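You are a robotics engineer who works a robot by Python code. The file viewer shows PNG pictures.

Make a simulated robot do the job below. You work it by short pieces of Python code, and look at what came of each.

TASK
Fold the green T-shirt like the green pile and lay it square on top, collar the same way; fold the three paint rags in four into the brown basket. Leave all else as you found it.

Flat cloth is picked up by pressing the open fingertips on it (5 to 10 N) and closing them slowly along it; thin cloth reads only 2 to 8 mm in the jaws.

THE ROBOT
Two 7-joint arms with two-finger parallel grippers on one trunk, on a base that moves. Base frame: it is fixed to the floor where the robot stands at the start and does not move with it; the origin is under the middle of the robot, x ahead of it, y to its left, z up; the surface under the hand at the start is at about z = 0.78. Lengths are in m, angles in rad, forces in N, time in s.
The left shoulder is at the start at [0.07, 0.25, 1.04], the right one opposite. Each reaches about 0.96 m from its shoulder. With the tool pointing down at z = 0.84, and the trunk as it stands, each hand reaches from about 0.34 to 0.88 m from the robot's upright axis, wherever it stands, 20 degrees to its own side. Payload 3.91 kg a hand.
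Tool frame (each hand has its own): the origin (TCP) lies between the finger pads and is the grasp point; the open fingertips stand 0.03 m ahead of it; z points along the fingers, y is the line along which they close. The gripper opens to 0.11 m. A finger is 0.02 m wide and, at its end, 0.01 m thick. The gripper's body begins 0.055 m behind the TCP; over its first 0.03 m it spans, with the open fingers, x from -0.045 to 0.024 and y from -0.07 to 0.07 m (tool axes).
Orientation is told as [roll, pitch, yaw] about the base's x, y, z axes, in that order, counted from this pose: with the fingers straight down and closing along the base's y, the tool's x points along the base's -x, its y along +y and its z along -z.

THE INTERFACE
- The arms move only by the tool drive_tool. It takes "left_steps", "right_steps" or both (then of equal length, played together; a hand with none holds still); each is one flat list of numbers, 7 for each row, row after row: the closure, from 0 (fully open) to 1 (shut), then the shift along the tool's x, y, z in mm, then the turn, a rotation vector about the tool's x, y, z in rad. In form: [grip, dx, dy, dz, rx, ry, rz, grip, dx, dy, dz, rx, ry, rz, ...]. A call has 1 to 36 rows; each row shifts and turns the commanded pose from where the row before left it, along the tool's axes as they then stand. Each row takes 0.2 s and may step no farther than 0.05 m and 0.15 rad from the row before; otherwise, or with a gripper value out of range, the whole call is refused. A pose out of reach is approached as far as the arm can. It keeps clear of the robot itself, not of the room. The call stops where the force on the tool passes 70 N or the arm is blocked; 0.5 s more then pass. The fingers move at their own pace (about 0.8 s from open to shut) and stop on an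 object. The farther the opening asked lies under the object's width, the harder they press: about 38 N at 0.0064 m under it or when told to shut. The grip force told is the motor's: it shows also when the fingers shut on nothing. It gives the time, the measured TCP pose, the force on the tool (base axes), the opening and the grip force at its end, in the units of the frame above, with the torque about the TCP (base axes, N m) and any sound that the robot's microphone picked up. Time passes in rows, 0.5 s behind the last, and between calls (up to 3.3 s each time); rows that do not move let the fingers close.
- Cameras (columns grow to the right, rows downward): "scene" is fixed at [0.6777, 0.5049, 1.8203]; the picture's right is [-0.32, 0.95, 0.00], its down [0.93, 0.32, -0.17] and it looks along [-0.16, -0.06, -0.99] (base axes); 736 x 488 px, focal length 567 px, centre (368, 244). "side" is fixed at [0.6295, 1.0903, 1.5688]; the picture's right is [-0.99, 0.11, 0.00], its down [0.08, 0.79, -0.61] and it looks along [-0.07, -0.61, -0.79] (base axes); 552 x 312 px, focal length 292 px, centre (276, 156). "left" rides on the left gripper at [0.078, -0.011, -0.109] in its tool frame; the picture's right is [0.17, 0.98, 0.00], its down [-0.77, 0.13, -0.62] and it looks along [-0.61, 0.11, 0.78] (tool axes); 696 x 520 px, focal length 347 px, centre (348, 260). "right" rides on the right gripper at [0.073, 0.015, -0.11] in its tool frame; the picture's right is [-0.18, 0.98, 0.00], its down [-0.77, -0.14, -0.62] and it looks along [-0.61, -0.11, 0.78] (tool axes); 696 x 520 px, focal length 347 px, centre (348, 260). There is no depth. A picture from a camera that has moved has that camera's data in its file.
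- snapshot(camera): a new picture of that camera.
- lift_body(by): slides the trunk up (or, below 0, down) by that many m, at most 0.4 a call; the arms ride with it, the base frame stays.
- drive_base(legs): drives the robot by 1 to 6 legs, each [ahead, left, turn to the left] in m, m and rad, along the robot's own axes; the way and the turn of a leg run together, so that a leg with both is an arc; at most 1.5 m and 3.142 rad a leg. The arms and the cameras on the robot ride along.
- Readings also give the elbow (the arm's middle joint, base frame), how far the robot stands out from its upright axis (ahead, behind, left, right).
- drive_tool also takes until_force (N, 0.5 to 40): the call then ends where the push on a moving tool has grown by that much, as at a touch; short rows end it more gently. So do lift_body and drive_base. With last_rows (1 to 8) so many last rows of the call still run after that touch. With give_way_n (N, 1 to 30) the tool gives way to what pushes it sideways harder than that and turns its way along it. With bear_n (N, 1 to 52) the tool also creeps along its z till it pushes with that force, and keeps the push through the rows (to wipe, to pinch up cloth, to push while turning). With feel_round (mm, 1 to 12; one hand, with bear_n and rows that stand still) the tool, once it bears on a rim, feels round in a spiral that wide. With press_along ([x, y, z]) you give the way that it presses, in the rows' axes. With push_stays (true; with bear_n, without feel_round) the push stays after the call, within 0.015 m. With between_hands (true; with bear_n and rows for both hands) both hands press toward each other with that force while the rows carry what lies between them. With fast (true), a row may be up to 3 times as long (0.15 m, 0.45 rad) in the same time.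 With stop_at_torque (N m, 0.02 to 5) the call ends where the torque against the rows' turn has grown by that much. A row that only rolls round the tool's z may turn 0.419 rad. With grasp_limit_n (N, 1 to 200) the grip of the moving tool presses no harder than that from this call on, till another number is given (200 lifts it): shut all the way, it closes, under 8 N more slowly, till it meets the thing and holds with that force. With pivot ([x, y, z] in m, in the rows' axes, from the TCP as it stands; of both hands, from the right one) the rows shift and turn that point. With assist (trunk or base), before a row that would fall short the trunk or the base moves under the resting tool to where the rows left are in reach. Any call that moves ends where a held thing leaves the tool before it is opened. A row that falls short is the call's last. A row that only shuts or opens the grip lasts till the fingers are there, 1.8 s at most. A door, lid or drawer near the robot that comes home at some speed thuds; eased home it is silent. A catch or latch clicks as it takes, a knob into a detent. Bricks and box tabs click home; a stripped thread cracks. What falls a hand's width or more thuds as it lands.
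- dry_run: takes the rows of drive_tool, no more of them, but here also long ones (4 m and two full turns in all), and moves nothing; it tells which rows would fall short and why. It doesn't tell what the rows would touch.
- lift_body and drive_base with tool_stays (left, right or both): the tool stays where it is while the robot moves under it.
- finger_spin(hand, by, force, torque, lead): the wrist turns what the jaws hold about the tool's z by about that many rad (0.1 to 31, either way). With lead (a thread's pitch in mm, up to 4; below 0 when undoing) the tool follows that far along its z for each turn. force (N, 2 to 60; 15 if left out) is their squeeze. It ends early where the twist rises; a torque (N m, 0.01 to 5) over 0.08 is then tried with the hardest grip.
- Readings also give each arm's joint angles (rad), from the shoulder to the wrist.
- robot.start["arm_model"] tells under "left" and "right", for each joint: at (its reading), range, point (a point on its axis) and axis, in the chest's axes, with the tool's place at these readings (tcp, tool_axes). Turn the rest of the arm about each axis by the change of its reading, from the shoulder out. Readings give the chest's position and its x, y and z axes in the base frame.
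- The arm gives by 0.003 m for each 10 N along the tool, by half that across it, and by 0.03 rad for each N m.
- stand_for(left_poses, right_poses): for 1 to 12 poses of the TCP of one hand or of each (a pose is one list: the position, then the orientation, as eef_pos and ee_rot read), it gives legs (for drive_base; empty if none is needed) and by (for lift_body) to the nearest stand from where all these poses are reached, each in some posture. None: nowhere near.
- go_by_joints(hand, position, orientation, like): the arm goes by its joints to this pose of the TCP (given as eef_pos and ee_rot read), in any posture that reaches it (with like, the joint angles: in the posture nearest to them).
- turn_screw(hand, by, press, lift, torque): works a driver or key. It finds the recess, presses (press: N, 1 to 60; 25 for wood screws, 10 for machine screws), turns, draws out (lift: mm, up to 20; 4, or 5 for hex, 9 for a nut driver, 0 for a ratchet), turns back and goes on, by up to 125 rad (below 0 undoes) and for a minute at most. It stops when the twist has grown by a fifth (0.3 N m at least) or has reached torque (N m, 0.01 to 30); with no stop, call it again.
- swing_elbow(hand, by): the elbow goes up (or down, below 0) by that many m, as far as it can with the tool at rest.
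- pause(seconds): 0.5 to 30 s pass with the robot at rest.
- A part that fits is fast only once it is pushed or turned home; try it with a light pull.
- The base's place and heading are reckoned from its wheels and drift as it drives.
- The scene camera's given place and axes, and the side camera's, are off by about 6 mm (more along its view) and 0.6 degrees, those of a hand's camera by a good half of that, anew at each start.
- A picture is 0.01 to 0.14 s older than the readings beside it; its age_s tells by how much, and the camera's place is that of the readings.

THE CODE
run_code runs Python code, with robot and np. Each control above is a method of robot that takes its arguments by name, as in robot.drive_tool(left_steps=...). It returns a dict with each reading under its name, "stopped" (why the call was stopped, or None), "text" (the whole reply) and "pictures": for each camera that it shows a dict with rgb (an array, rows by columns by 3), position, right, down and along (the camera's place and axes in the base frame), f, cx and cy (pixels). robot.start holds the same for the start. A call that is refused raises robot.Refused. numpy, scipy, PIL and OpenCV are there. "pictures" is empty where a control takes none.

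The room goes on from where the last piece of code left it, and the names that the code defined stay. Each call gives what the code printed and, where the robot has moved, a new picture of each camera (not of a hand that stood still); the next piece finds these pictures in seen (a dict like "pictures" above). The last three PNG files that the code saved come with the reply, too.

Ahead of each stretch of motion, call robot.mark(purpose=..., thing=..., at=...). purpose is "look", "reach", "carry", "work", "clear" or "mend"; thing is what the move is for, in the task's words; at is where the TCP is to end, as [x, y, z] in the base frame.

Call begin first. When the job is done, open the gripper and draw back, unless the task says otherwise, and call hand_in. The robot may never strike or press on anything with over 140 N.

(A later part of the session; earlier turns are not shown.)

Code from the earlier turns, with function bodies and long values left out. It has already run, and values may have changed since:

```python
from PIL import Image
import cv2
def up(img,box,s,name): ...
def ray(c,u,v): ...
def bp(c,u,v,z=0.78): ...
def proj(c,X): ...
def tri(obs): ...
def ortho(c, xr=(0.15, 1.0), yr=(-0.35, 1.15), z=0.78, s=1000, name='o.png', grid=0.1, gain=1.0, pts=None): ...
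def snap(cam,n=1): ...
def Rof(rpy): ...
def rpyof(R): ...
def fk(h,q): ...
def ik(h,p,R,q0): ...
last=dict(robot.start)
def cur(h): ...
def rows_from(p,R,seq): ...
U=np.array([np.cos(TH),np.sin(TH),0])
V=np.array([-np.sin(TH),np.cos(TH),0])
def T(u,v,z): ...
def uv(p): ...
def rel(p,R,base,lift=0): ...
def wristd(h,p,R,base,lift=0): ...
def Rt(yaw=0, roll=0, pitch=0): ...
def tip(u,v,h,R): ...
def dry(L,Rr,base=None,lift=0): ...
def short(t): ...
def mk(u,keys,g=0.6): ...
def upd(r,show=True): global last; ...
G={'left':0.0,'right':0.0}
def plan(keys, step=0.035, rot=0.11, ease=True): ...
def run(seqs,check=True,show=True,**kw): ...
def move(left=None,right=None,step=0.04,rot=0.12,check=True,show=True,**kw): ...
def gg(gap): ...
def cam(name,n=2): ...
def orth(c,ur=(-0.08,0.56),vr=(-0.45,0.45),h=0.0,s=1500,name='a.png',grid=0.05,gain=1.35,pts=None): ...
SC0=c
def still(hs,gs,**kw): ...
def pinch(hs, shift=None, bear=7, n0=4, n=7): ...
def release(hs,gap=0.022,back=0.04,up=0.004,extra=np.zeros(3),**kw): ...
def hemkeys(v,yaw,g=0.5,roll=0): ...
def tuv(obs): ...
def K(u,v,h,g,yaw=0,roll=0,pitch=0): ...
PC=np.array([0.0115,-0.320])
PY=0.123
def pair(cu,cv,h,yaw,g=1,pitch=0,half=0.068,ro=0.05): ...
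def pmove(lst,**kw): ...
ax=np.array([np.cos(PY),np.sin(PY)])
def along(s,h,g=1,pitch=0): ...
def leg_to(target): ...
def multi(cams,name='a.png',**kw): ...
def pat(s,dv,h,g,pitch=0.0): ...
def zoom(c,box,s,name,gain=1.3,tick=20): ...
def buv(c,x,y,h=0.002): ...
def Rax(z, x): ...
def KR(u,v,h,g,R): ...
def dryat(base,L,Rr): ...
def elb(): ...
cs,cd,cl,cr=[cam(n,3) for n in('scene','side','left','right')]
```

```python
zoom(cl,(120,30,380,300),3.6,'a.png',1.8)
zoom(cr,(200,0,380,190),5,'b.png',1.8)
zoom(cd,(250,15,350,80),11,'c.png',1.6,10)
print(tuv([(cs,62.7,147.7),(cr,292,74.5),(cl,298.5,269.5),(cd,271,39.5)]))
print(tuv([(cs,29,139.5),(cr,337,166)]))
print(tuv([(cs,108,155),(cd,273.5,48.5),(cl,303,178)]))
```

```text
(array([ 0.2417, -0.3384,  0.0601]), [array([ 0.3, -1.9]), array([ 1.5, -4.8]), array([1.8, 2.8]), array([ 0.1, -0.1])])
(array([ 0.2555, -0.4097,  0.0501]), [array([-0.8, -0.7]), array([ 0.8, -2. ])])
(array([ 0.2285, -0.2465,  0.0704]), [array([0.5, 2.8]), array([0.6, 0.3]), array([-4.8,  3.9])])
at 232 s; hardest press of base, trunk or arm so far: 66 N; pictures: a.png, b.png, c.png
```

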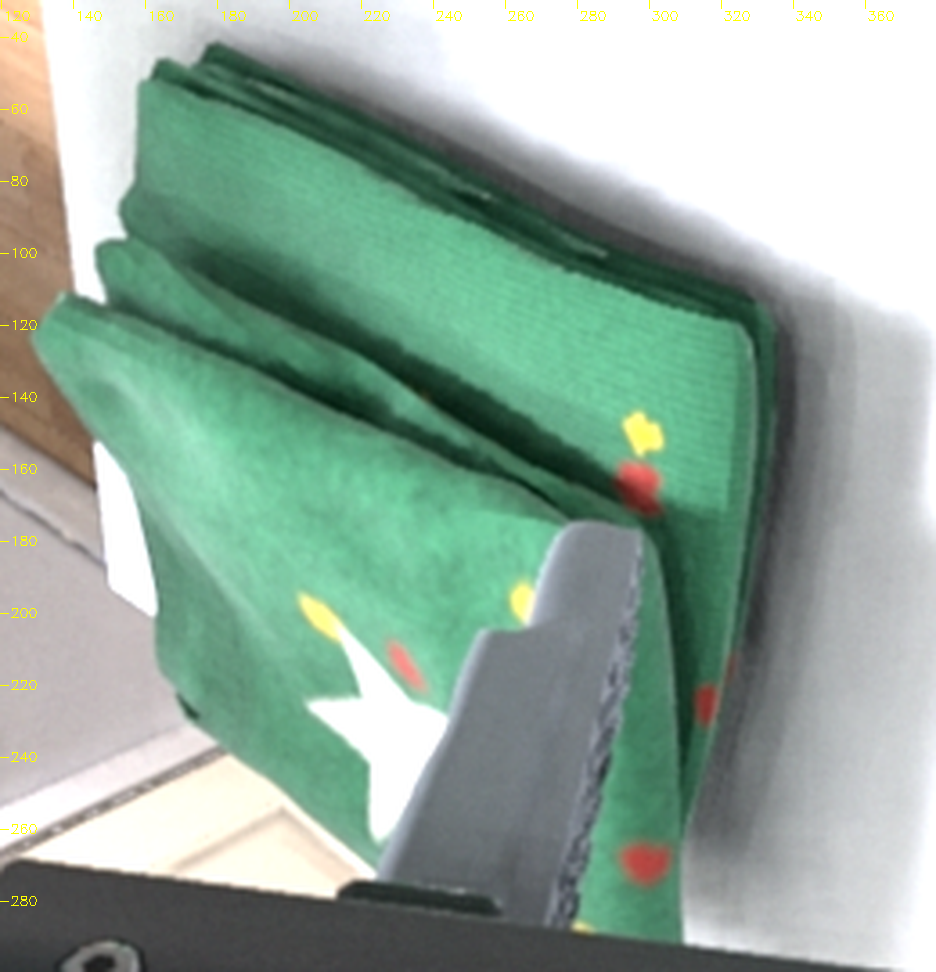

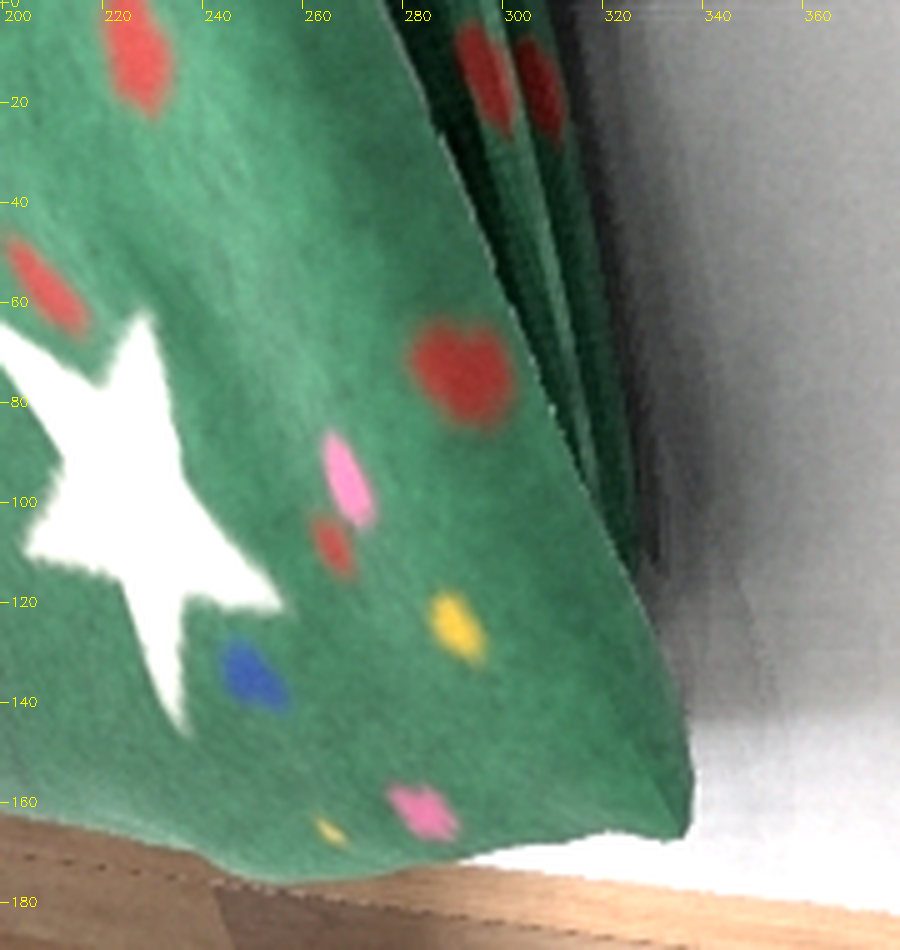

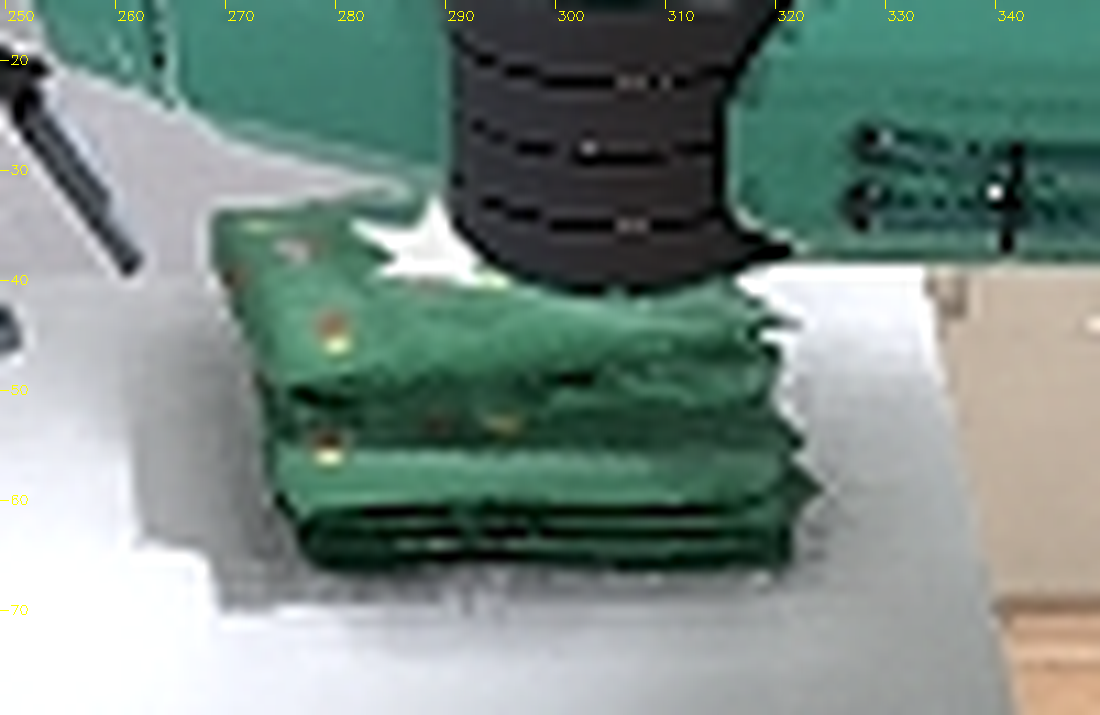

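```python
zoom(cs,(20,70,130,170),9,'a.png',1.6,10)
def blob(c,x,y,r=4):
    a=np.asarray(c['rgb']).astype(float); x0,y0=int(round(x)),int(round(y))
    w=a[y0-r:y0+r+1,x0-r:x0+r+1]; m=np.clip(w[...,0]-0.8*w[...,1],0,None); m[m<m.max()*0.4]=0
    yy,xx=np.mgrid[y0-r:y0+r+1,x0-r:x0+r+1]; return float((m*xx).sum()/m.sum()),float((m*yy).sum()/m.sum())
for nm,s_,r_ in [('yel',(48.5,135),(291,124)),('pink',(62.5,132.5),(269,95)),('pink2',(42.5,115),(284,162)),('red big',(94,137.5),(227,12)),('red star',(92,114),(208,57)),('red fold',(62.7,147.7),(292,74.5))]:
    print(nm,tuv([(cs,*blob(cs,*s_)),(cr,*r_)]))
print('yelL',tuv([(cs,*blob(cs,101,140,2)),(cl,266,197),(cd,280,45.5)]))
print('pile yel',tuv([(cl,298,150),(cd,279.3,55.8)]))
print('pile red fold',tuv([(cl,316,225),(cr,297,15)]))
for p in (0.8,0.9,1.0,1.1):
    L,R=pair(0.229,-0.332,0.051,0.16,gg(0.046),p,half=0.066,ro=0.07)
    print(p,dry([L],[R]))
```

```text
yel (array([ 0.2339, -0.3712,  0.0667]), [array([-0.9, -0.8]), array([ 1. , -2.4])])
pink (array([ 0.22  , -0.3501,  0.0674]), [array([-0.8, -0.9]), array([ 1. , -2.6])])
pink2 (array([ 0.2054, -0.406 ,  0.0602]), [array([-0.4, -0.3]), array([ 0.3, -1. ])])
red big (array([ 0.2043, -0.2957,  0.0675]), [array([-1.3, -1.7]), array([ 2.1, -5.4])])
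red star (array([ 0.1658, -0.3195,  0.0685]), [array([-0.9, -1. ]), array([ 1., -3.])])
red fold (array([ 0.2439, -0.3386,  0.0622]), [array([-1.1, -1.3]), array([ 1.8, -4. ])])
yelL (array([ 0.2026, -0.275 ,  0.0701]), [array([ 1.1, -0.4]), array([1.7, 1. ]), array([-0. , -0.3])])
pile yel (array([ 0.2052, -0.2386,  0.042 ]), [array([ 0.9, -0.2]), array([ 0.1, -0.1])])
pile red fold (array([ 0.228 , -0.3077,  0.0278]), [array([-0.8,  0.2]), array([ 0.9, -0.7])])
0.8 every row is in reach
0.9 every row is in reach
1.0 left hand would fall short: row 1 (row 1: joint 6 at its end (1 is at the shoulder); short by 0.004 m and 0.017 rad; another posture of the arm reaches the last pose; with assist the robot looks for a place from which the rows are in reach)
1.1 left hand would fall short: row 1 (row 1: joint 6 at its end (1 is at the shoulder); short by 0.051 m and 0.209 rad; the last pose is in reach with the trunk moved by -0.1 m; with assist the robot looks for a place from which the rows are in reach)
right hand would fall short: row 1 (row 1: joint 3, 6 at its end (1 is at the shoulder); short by 0.044 m and 0.175 rad; no clear posture reaches the last pose from here; it does with the base 0.1 m ahead and 0.0 to the left; it does with the tool turned by [0.0, -0.262, 0.0] rad about the base axes; with assist the robot looks for a place from which the rows are in reach)
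at 232 s; hardest press of base, trunk or arm so far: 66 N; pictures: scene, side, a.png
```

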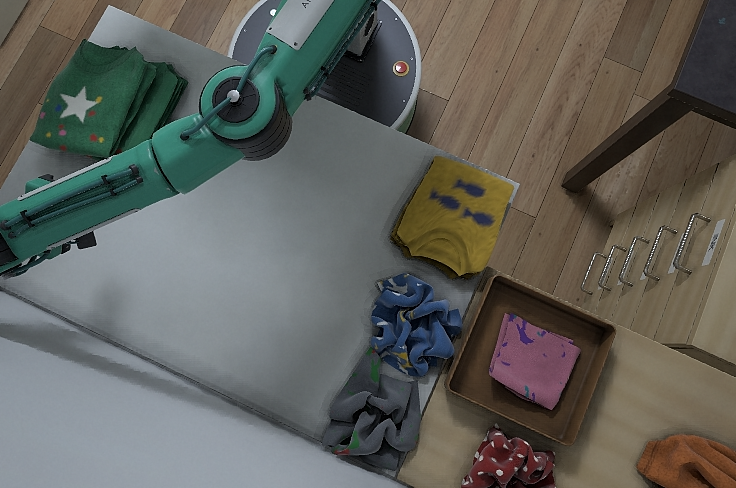

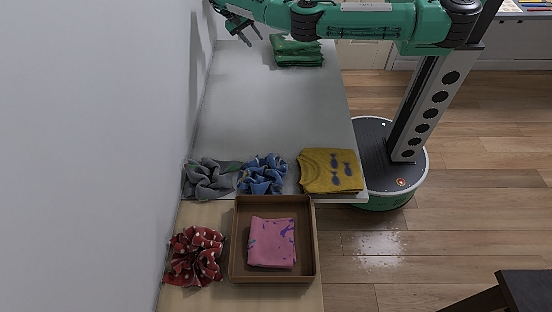

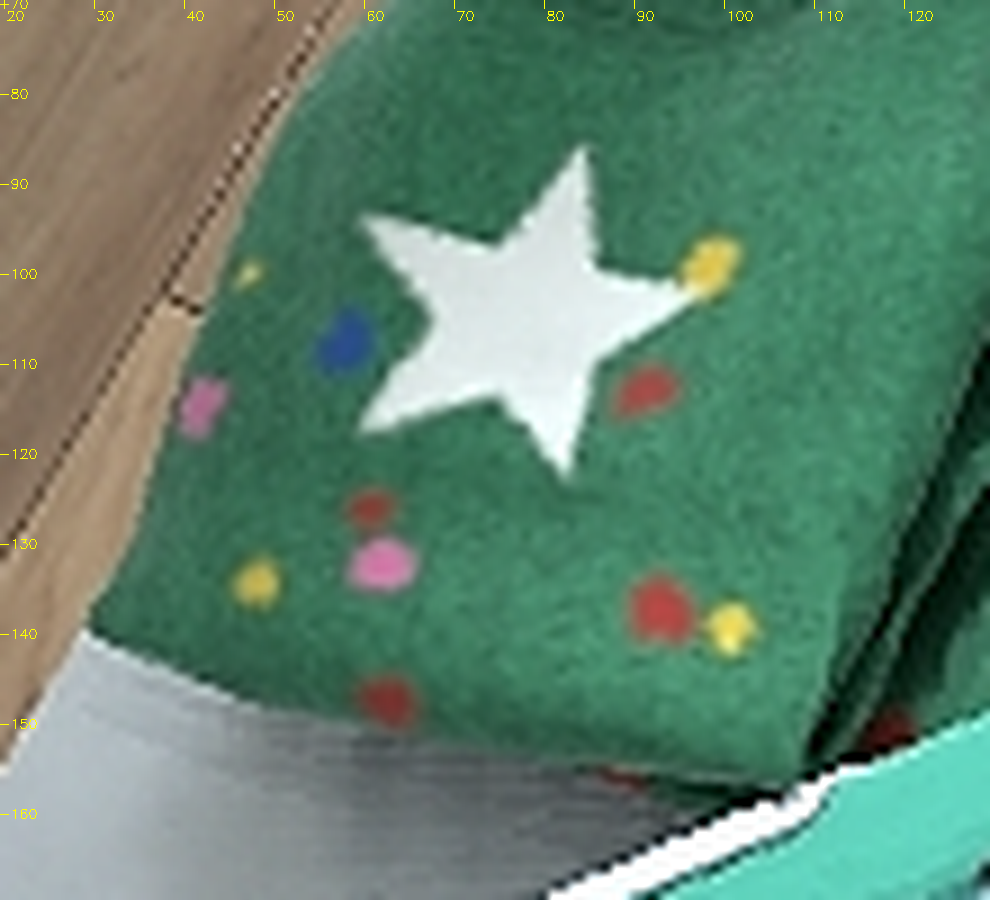

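```python
FY=0.165; FP=0.9
def fk(back,gl=gg(0.046),gr=gg(0.052),dl=(0,0,0),dr=(0,0,0)):
    L,R=pair(0.2272,-0.332,0.052,FY,gl,FP,half=0.0655,ro=0.07)
    L=(L[0]-L[1][:,2]*back+dl[0]*U+dl[1]*V+np.array([0,0,dl[2]]),L[1],gl)
    R=(R[0]-R[1][:,2]*back+dr[0]*U+dr[1]*V+np.array([0,0,dr[2]-0.005]),R[1],gr)
    return L,R
L,R=fk(0.032)
robot.mark(purpose='mend',thing='green T-shirt',at=list(map(float,L[0])))
r=move(left=[L],right=[R],step=0.03,rot=0.1)
print(elb())
cl,cr=cam('left'),cam('right')
zoom(cl,(180,60,480,290),3.3,'a.png',1.7)
zoom(cr,(220,40,520,270),3.3,'b.png',1.7)
```

```text
t 234.9 stopped None base [-0.0405, 0.1235, -0.117]
  left tcp [ 0.5606 -0.0493  0.8695] tip uvh [ 0.2429 -0.2622] 0.071 rpy [-0.904, -0.045, -1.45] F [0.0, 0.1, 0.1] gap 0.0465 gf 0.1
  right tcp [ 0.5682 -0.1865  0.8653] tip uvh [ 0.2634 -0.3937] 0.0667 rpy [-0.901, 0.044, -1.565] F [-0.2, 0.9, -0.4] gap 0.0518 gf 0.0
  TEXT: ["left joints allow a turn about the tool's z of: [2.269, -3.665]", "right joints allow a turn about the tool's z of: [4.363, -1.571]", 'hardest press of base, trunk or arm so far: 66 N', 'stops so far: 1']
  elbows [0.4099, 0.189, 1.0659] [0.3791, -0.262, 1.134] [ 1.54  0.24 -2.2   0.73 -0.83  2.   -1.33]
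None
at 235 s; hardest press of base, trunk or arm so far: 66 N; pictures: scene, right, left, side, a.png, b.png
```

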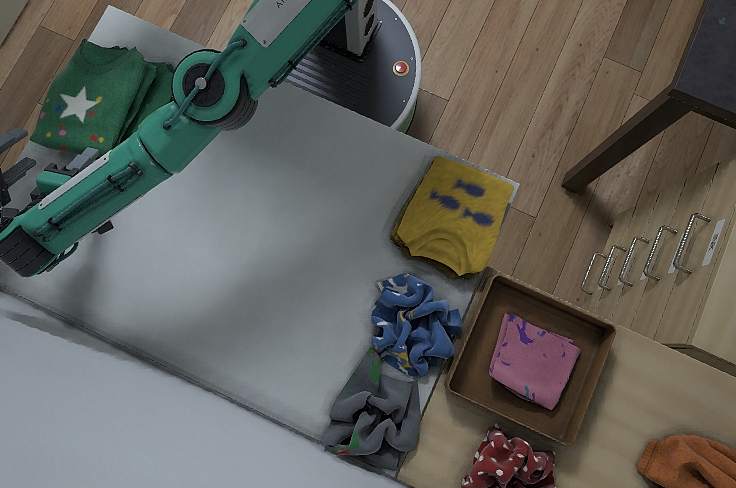

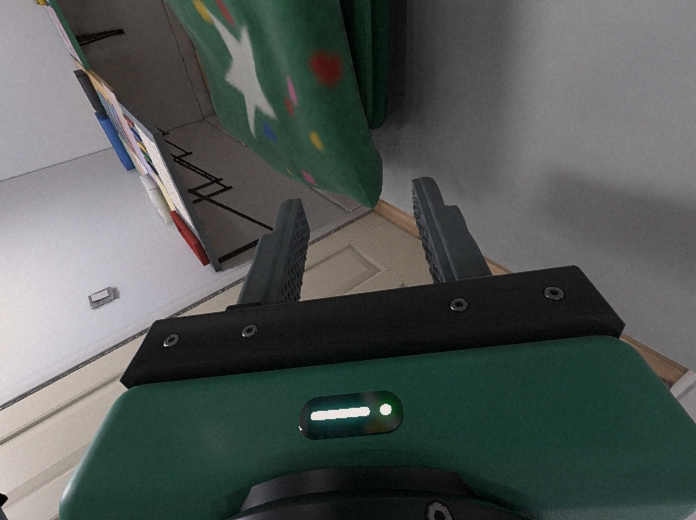

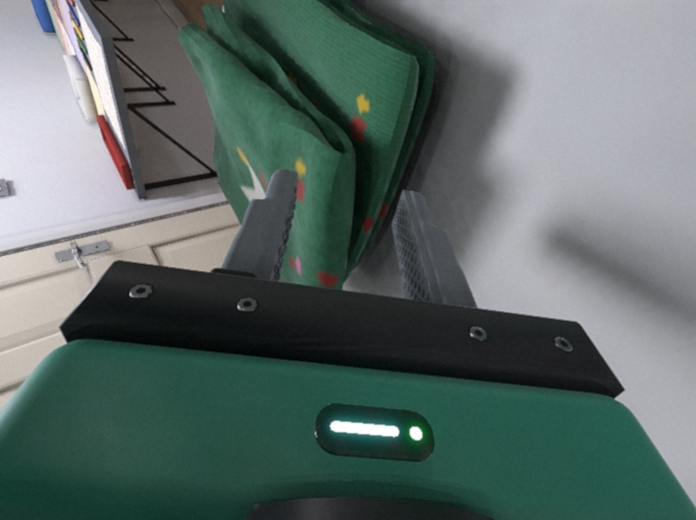

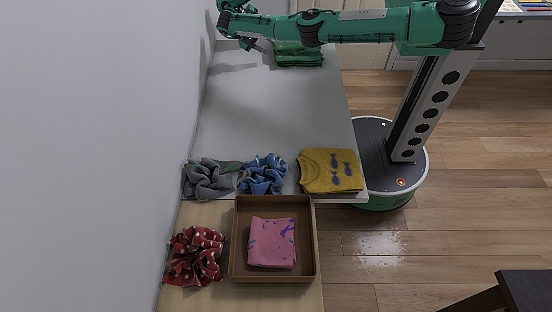

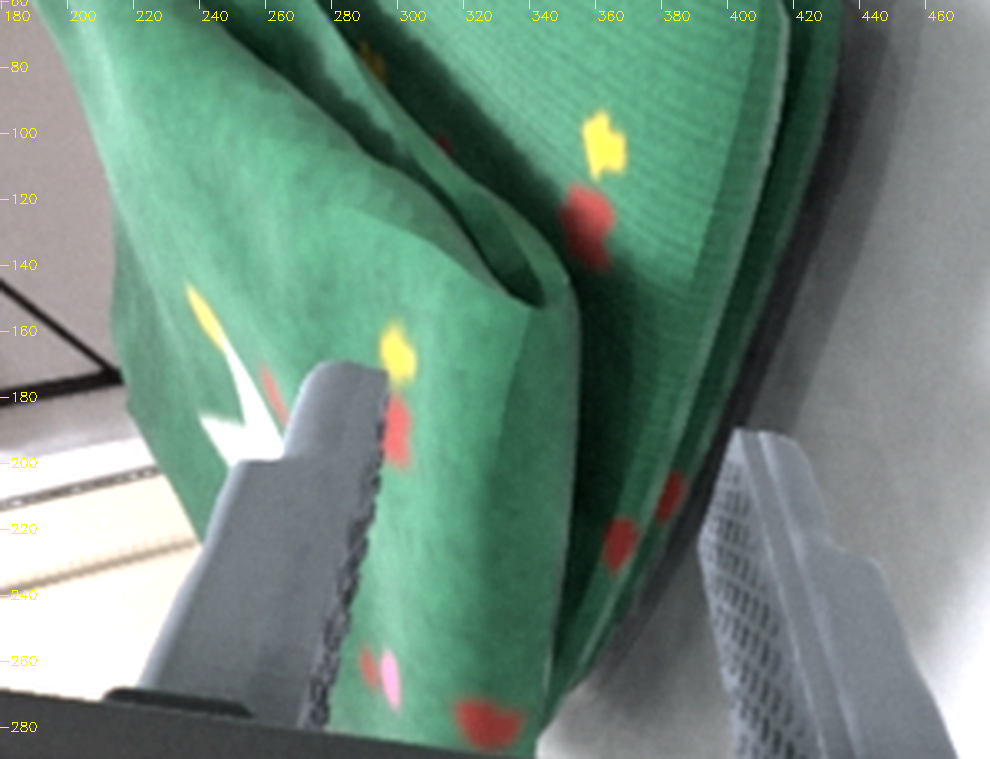

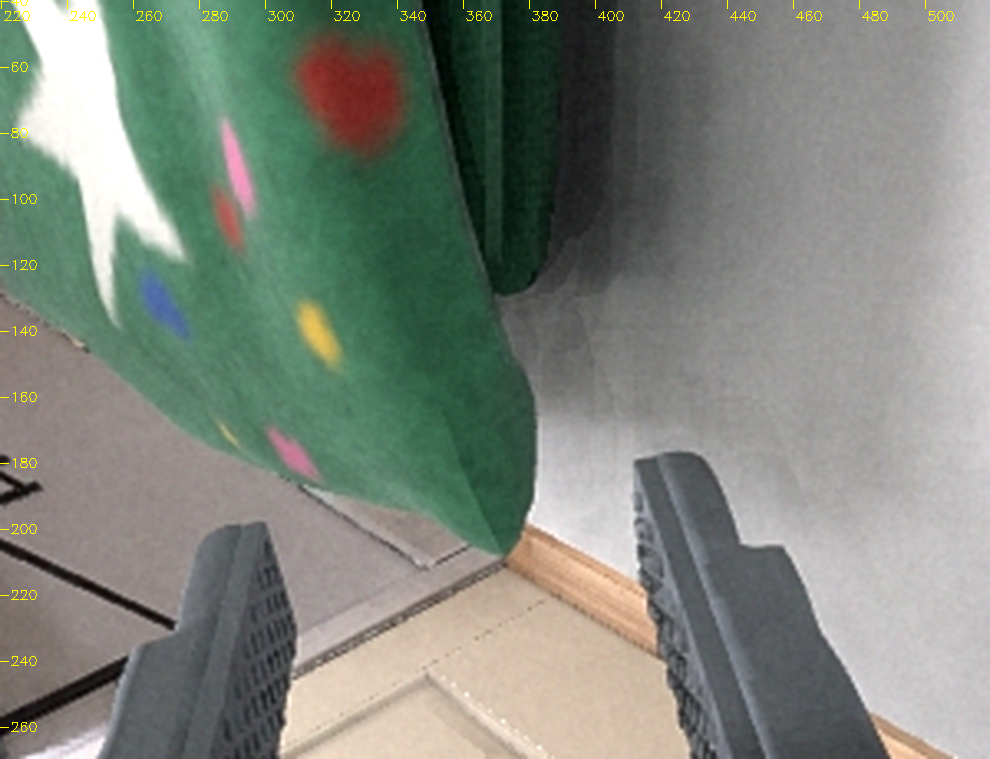

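```python
print('Lcorner',tuv([(cs,108,155),(cl,341,152)]), 'Rcorner',tuv([(cs,29,139.5),(cr,372,207)]))
print('red',tuv([(cs,62.7,147.7),(cl,328,279),(cr,326,68)]), tuv([(cl,328,279),(cr,326,68)]))
print('yelL',tuv([(cs,101,139.5),(cl,300,167)]),'pile yel',tuv([(cd,279.3,55.8),(cl,363,104)]))
print('yelR',tuv([(cs,48,134.5),(cr,316,141)]))
def fingers(c,key,gap,col=(255,255,0),im=None):
    p,R,_=key
    if im is None: im=np.clip(c['rgb']*1.7,0,255).astype(np.uint8).copy()
    for s in(1,-1):
        P=np.array([p+R@np.array([x,s*gap/2,z]) for x,z in((0.01,0.0),(0.01,0.03),(-0.01,0.03),(-0.01,0.0))])
        q=proj(c,P); cv2.polylines(im,[np.round(q).astype(np.int32)],True,col,1)
    P=np.array([p+R@np.array([x,0,z]) for x,z in((0.01,0.0),(0.01,0.03),(-0.01,0.03),(-0.01,0.0))])
    cv2.polylines(im,[np.round(proj(c,P)).astype(np.int32)],True,(255,0,255),1)
    return im
L,R=fk(0)
for c,k,gp,h,nm,box in((cl,L,0.046,'left','a.png',(220,60,480,290)),(cr,R,0.052,'right','b.png',(230,60,490,290))):
    im=fingers(c,k,gp); im=fingers(c,(*cur(h),0),gp,(0,255,255),im)
    Image.fromarray(im).crop(box).resize((1040,920),Image.LANCZOS).save(nm)
```

```text
Lcorner (array([ 0.2236, -0.2522,  0.0653]), [array([0.4, 0.1]), array([-0.6,  1.3])]) Rcorner (array([ 0.2563, -0.4064,  0.0528]), [array([-0.3, -0.1]), array([ 0.3, -1. ])])
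red (array([ 0.2421, -0.3382,  0.0605]), [array([ 0.1, -1.7]), array([0.5, 4.9]), array([ 2.9, -7.6])]) (array([ 0.2366, -0.342 ,  0.0574]), [array([-1.6,  0.1]), array([ 2.1, -0.9])])
yelL (array([ 0.2041, -0.2742,  0.0715]), [array([0.3, 0. ]), array([-0.3,  1. ])]) pile yel (array([ 0.2053, -0.2401,  0.0411]), [array([ 0.1, -0.2]), array([ 1.5, -0.4])])
yelR (array([ 0.235 , -0.3707,  0.0673]), [array([-0.9, -0.4]), array([ 1. , -3.1])])
at 235 s; hardest press of base, trunk or arm so far: 66 N; pictures: a.png, b.png
```

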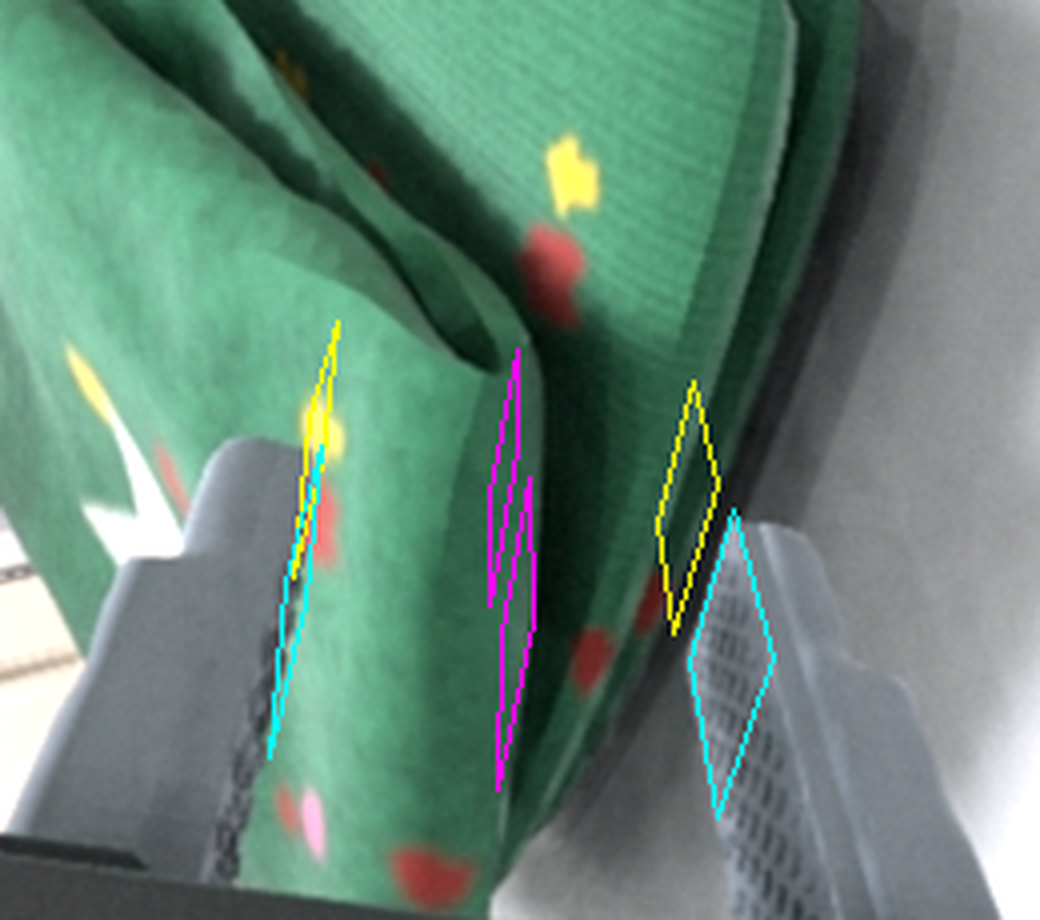

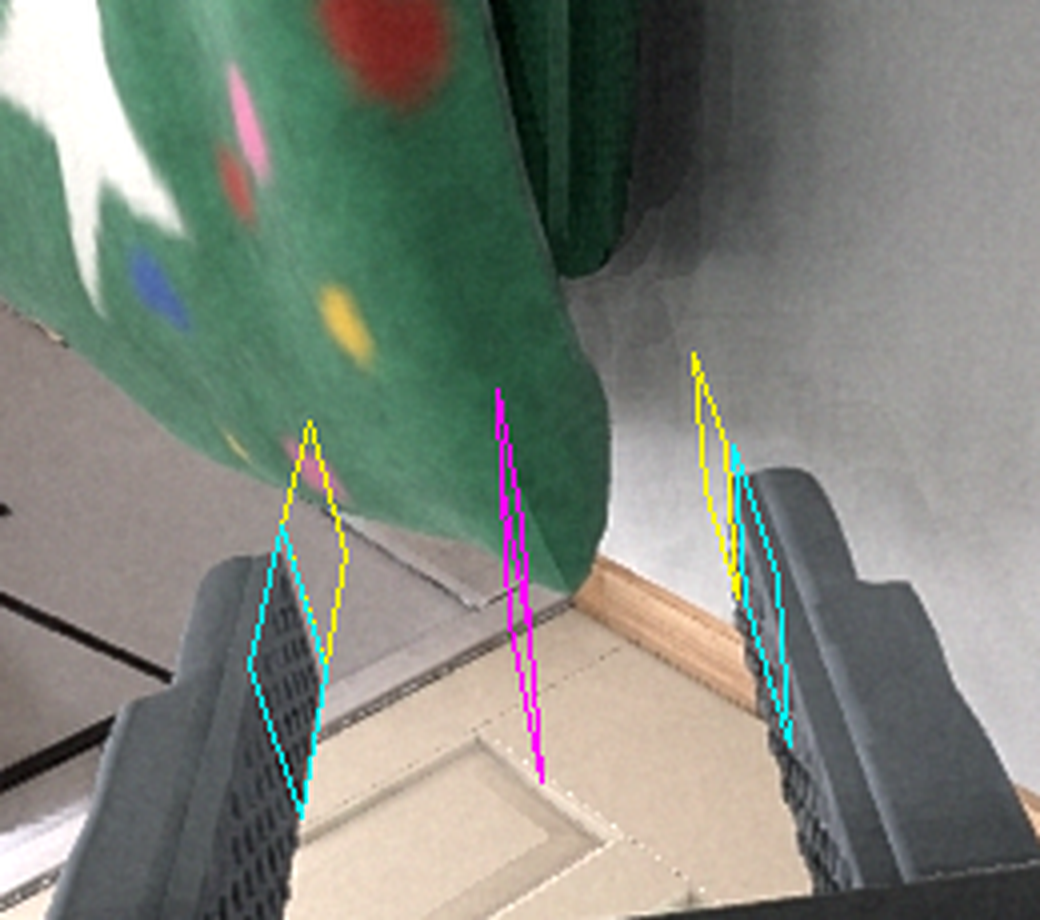

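```python
L,R=fk(0,gl=gg(0.042),gr=gg(0.048),dl=(-0.0055,0.001,0.0025),dr=(0,0.003,0.001))
robot.mark(purpose='mend',thing='green T-shirt',at=list(map(float,L[0])))
r=move(left=[L],right=[R],step=0.012,rot=0.1,show=False)
print(last['left_contact_force'],last['right_contact_force'])
g0={h:G[h] for h in('left','right')}
r=still(['left','right'],{h:list(np.linspace(g0[h],1,6)[1:])+[1] for h in g0})
cl,cr=cam('left'),cam('right')
zoom(cl,(180,60,480,290),3.3,'a.png',1.7)
zoom(cr,(220,40,520,270),3.3,'b.png',1.7)
```

```text
[1.5, -0.2, 3.1] [-0.6, 0.0, -0.2]
t 243.4 stopped None base [-0.0405, 0.1235, -0.117]
  left tcp [ 0.5264 -0.0491  0.8542] tip uvh [ 0.2089 -0.2655] 0.0556 rpy [-0.902, -0.042, -1.445] F [0.1, 0.2, 0.9] gap 0.0084 gf 4.3
  right tcp [ 0.5428 -0.1843  0.8474] tip uvh [ 0.2379 -0.3942] 0.0487 rpy [-0.899, 0.042, -1.559] F [-0.7, -0.5, 1.5] gap 0.0068 gf 29.0
  TEXT: ["left joints allow a turn about the tool's z of: [2.443, -3.665]", "right joints allow a turn about the tool's z of: [4.363, -1.745]", 'hardest press of base, trunk or arm so far: 66 N', 'stops so far: 1']
at 243 s; hardest press of base, trunk or arm so far: 66 N; pictures: scene, right, left, side, a.png, b.png
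```

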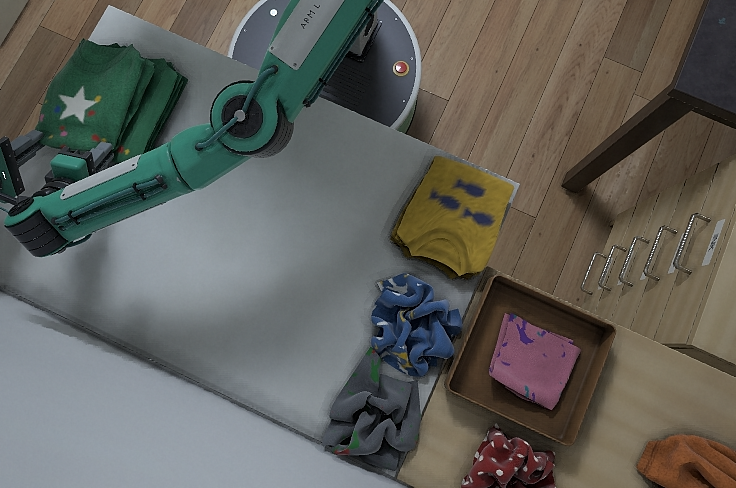

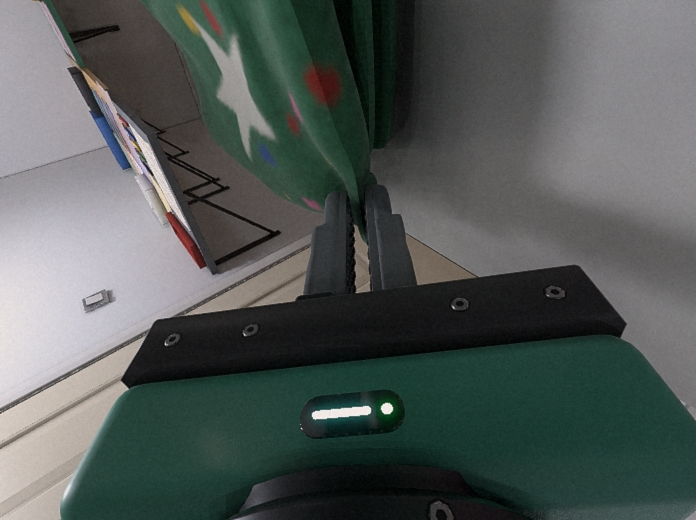

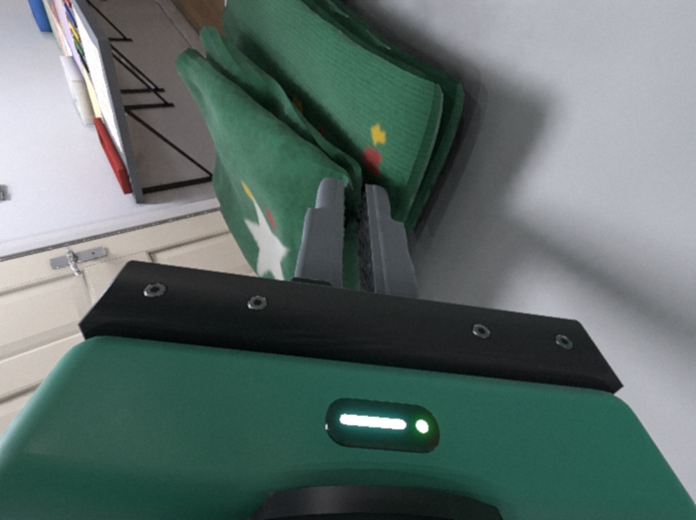

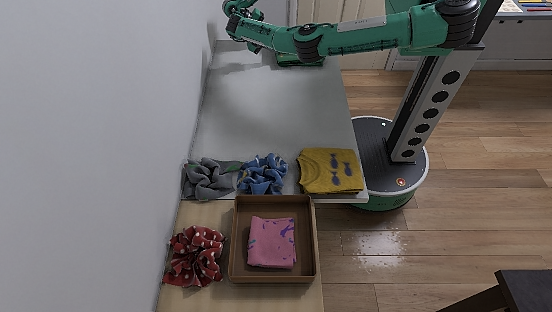

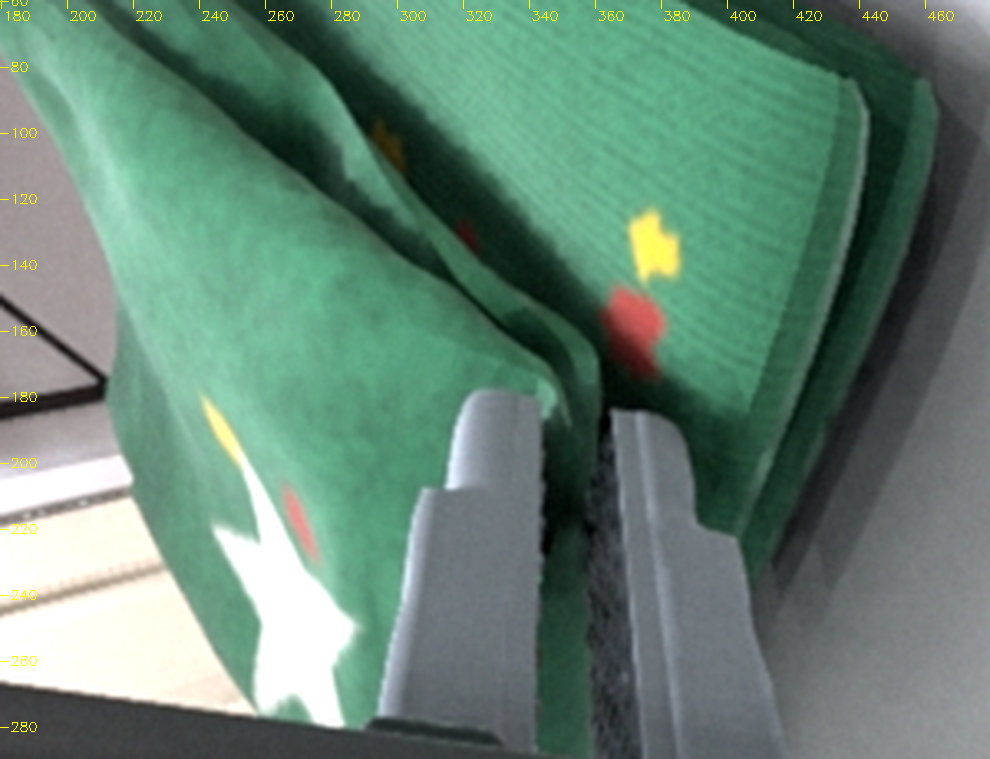

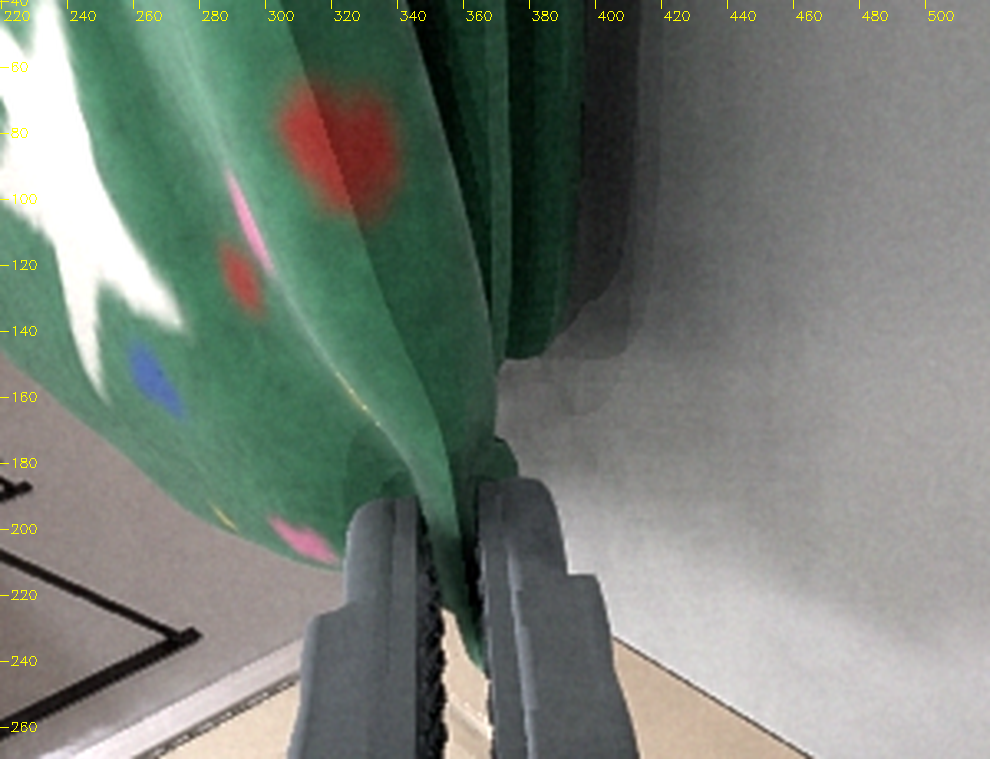

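```python
HF=0.0665
def al(s,h,pitch,dv=0,yaw=None,g=1):
    c=PC+ax*s+dv*np.array([-np.sin(PY),np.cos(PY)]); return (c[0],c[1],h,PY if yaw is None else yaw,g,pitch,HF,0.07)
pl=np.r_[uv(cur('left')[0]+cur('left')[1][:,2]*0.03)]; pr=np.r_[uv(cur('right')[0]+cur('right')[1][:,2]*0.03)]
c0=(pl+pr)/2-PC; print('now s,dv',c0@ax, c0@np.array([-np.sin(PY),np.cos(PY)]))
ks=[al(0.202,0.078,0.82,-0.036,0.2),al(0.178,0.115,0.68,-0.038,0.19),al(0.135,0.165,0.48,-0.04,0.18),al(0.085,0.215,0.28,-0.042,0.16),al(0.05,0.265,0.12,-0.04,0.14),al(0.035,0.295,0.04,-0.02),al(0.03,0.30,0.03,0)]
robot.mark(purpose='mend',thing='green T-shirt',at=list(map(float,pair(*ks[-1])[0][0])))
r=pmove(ks,step=0.025,rot=0.1)
elb()
```

```text
now s,dv 0.2091155073273242 -0.03576931933159739
t 247.0 stopped None base [-0.0405, 0.1235, -0.118]
  left tcp [ 0.3298 -0.0179  1.1092] tip uvh [ 0.0323 -0.2499] 0.2993 rpy [-0.031, -0.066, -1.544] F [0.0, 0.4, 0.1] gap 0.0056 gf 34.1
  right tcp [ 0.3329 -0.1549  1.1094] tip uvh [ 0.0484 -0.382 ] 0.2995 rpy [-0.033, 0.068, -1.548] F [-0.4, 0.5, 0.0] gap 0.0065 gf 26.8
  TEXT: ["left joints allow a turn about the tool's z of: [3.316, -3.316]", "right joints allow a turn about the tool's z of: [3.665, -2.443]", 'hardest press of base, trunk or arm so far: 66 N', 'stops so far: 1']
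  elbows [0.4401, 0.351, 1.282] [0.131, -0.4729, 1.3259] [ 2.39  0.97 -2.05  2.26 -1.03  1.44 -0.57]
at 247 s; hardest press of base, trunk or arm so far: 66 N; pictures: scene, right, left, side
```

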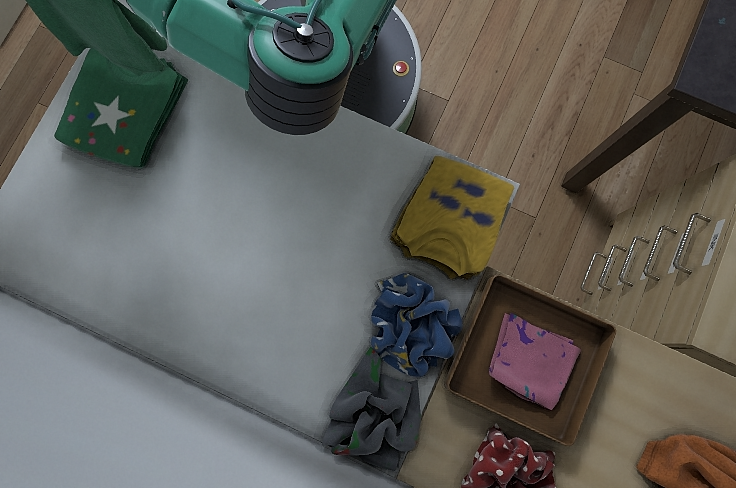

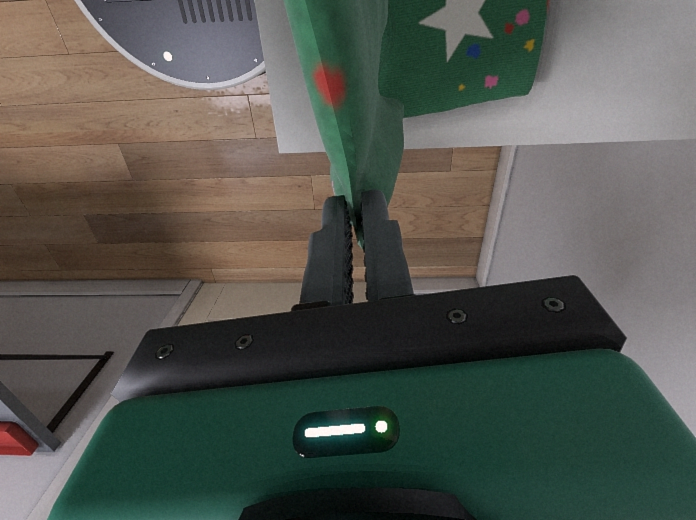

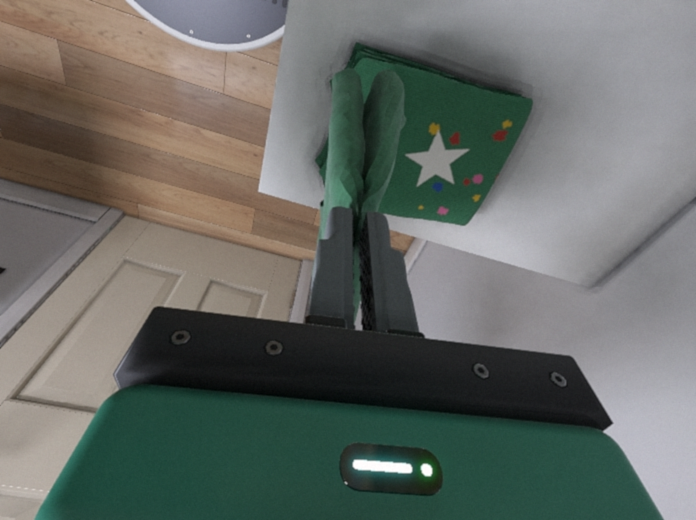

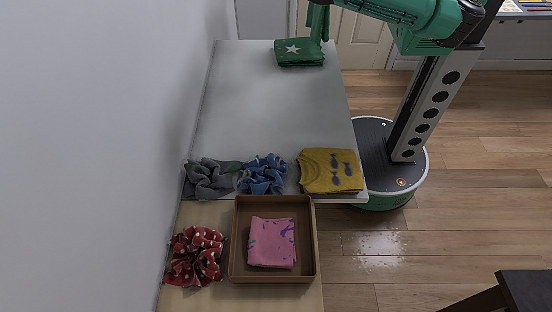

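```python
cs,cd,cl,cr=[cam(n,3) for n in('scene','side','left','right')]
multi([SC0,cs,cl],name='a.png',ur=(-0.06,0.28),vr=(-0.45,-0.17),h=0.035,s=1900)
zoom(cs,(20,0,210,120),6,'b.png',1.9,10)
zoom(cd,(270,0,345,75),12,'c.png',1.7,10)
```

```text
at 249 s; hardest press of base, trunk or arm so far: 66 N; pictures: a.png, b.png, c.png
```

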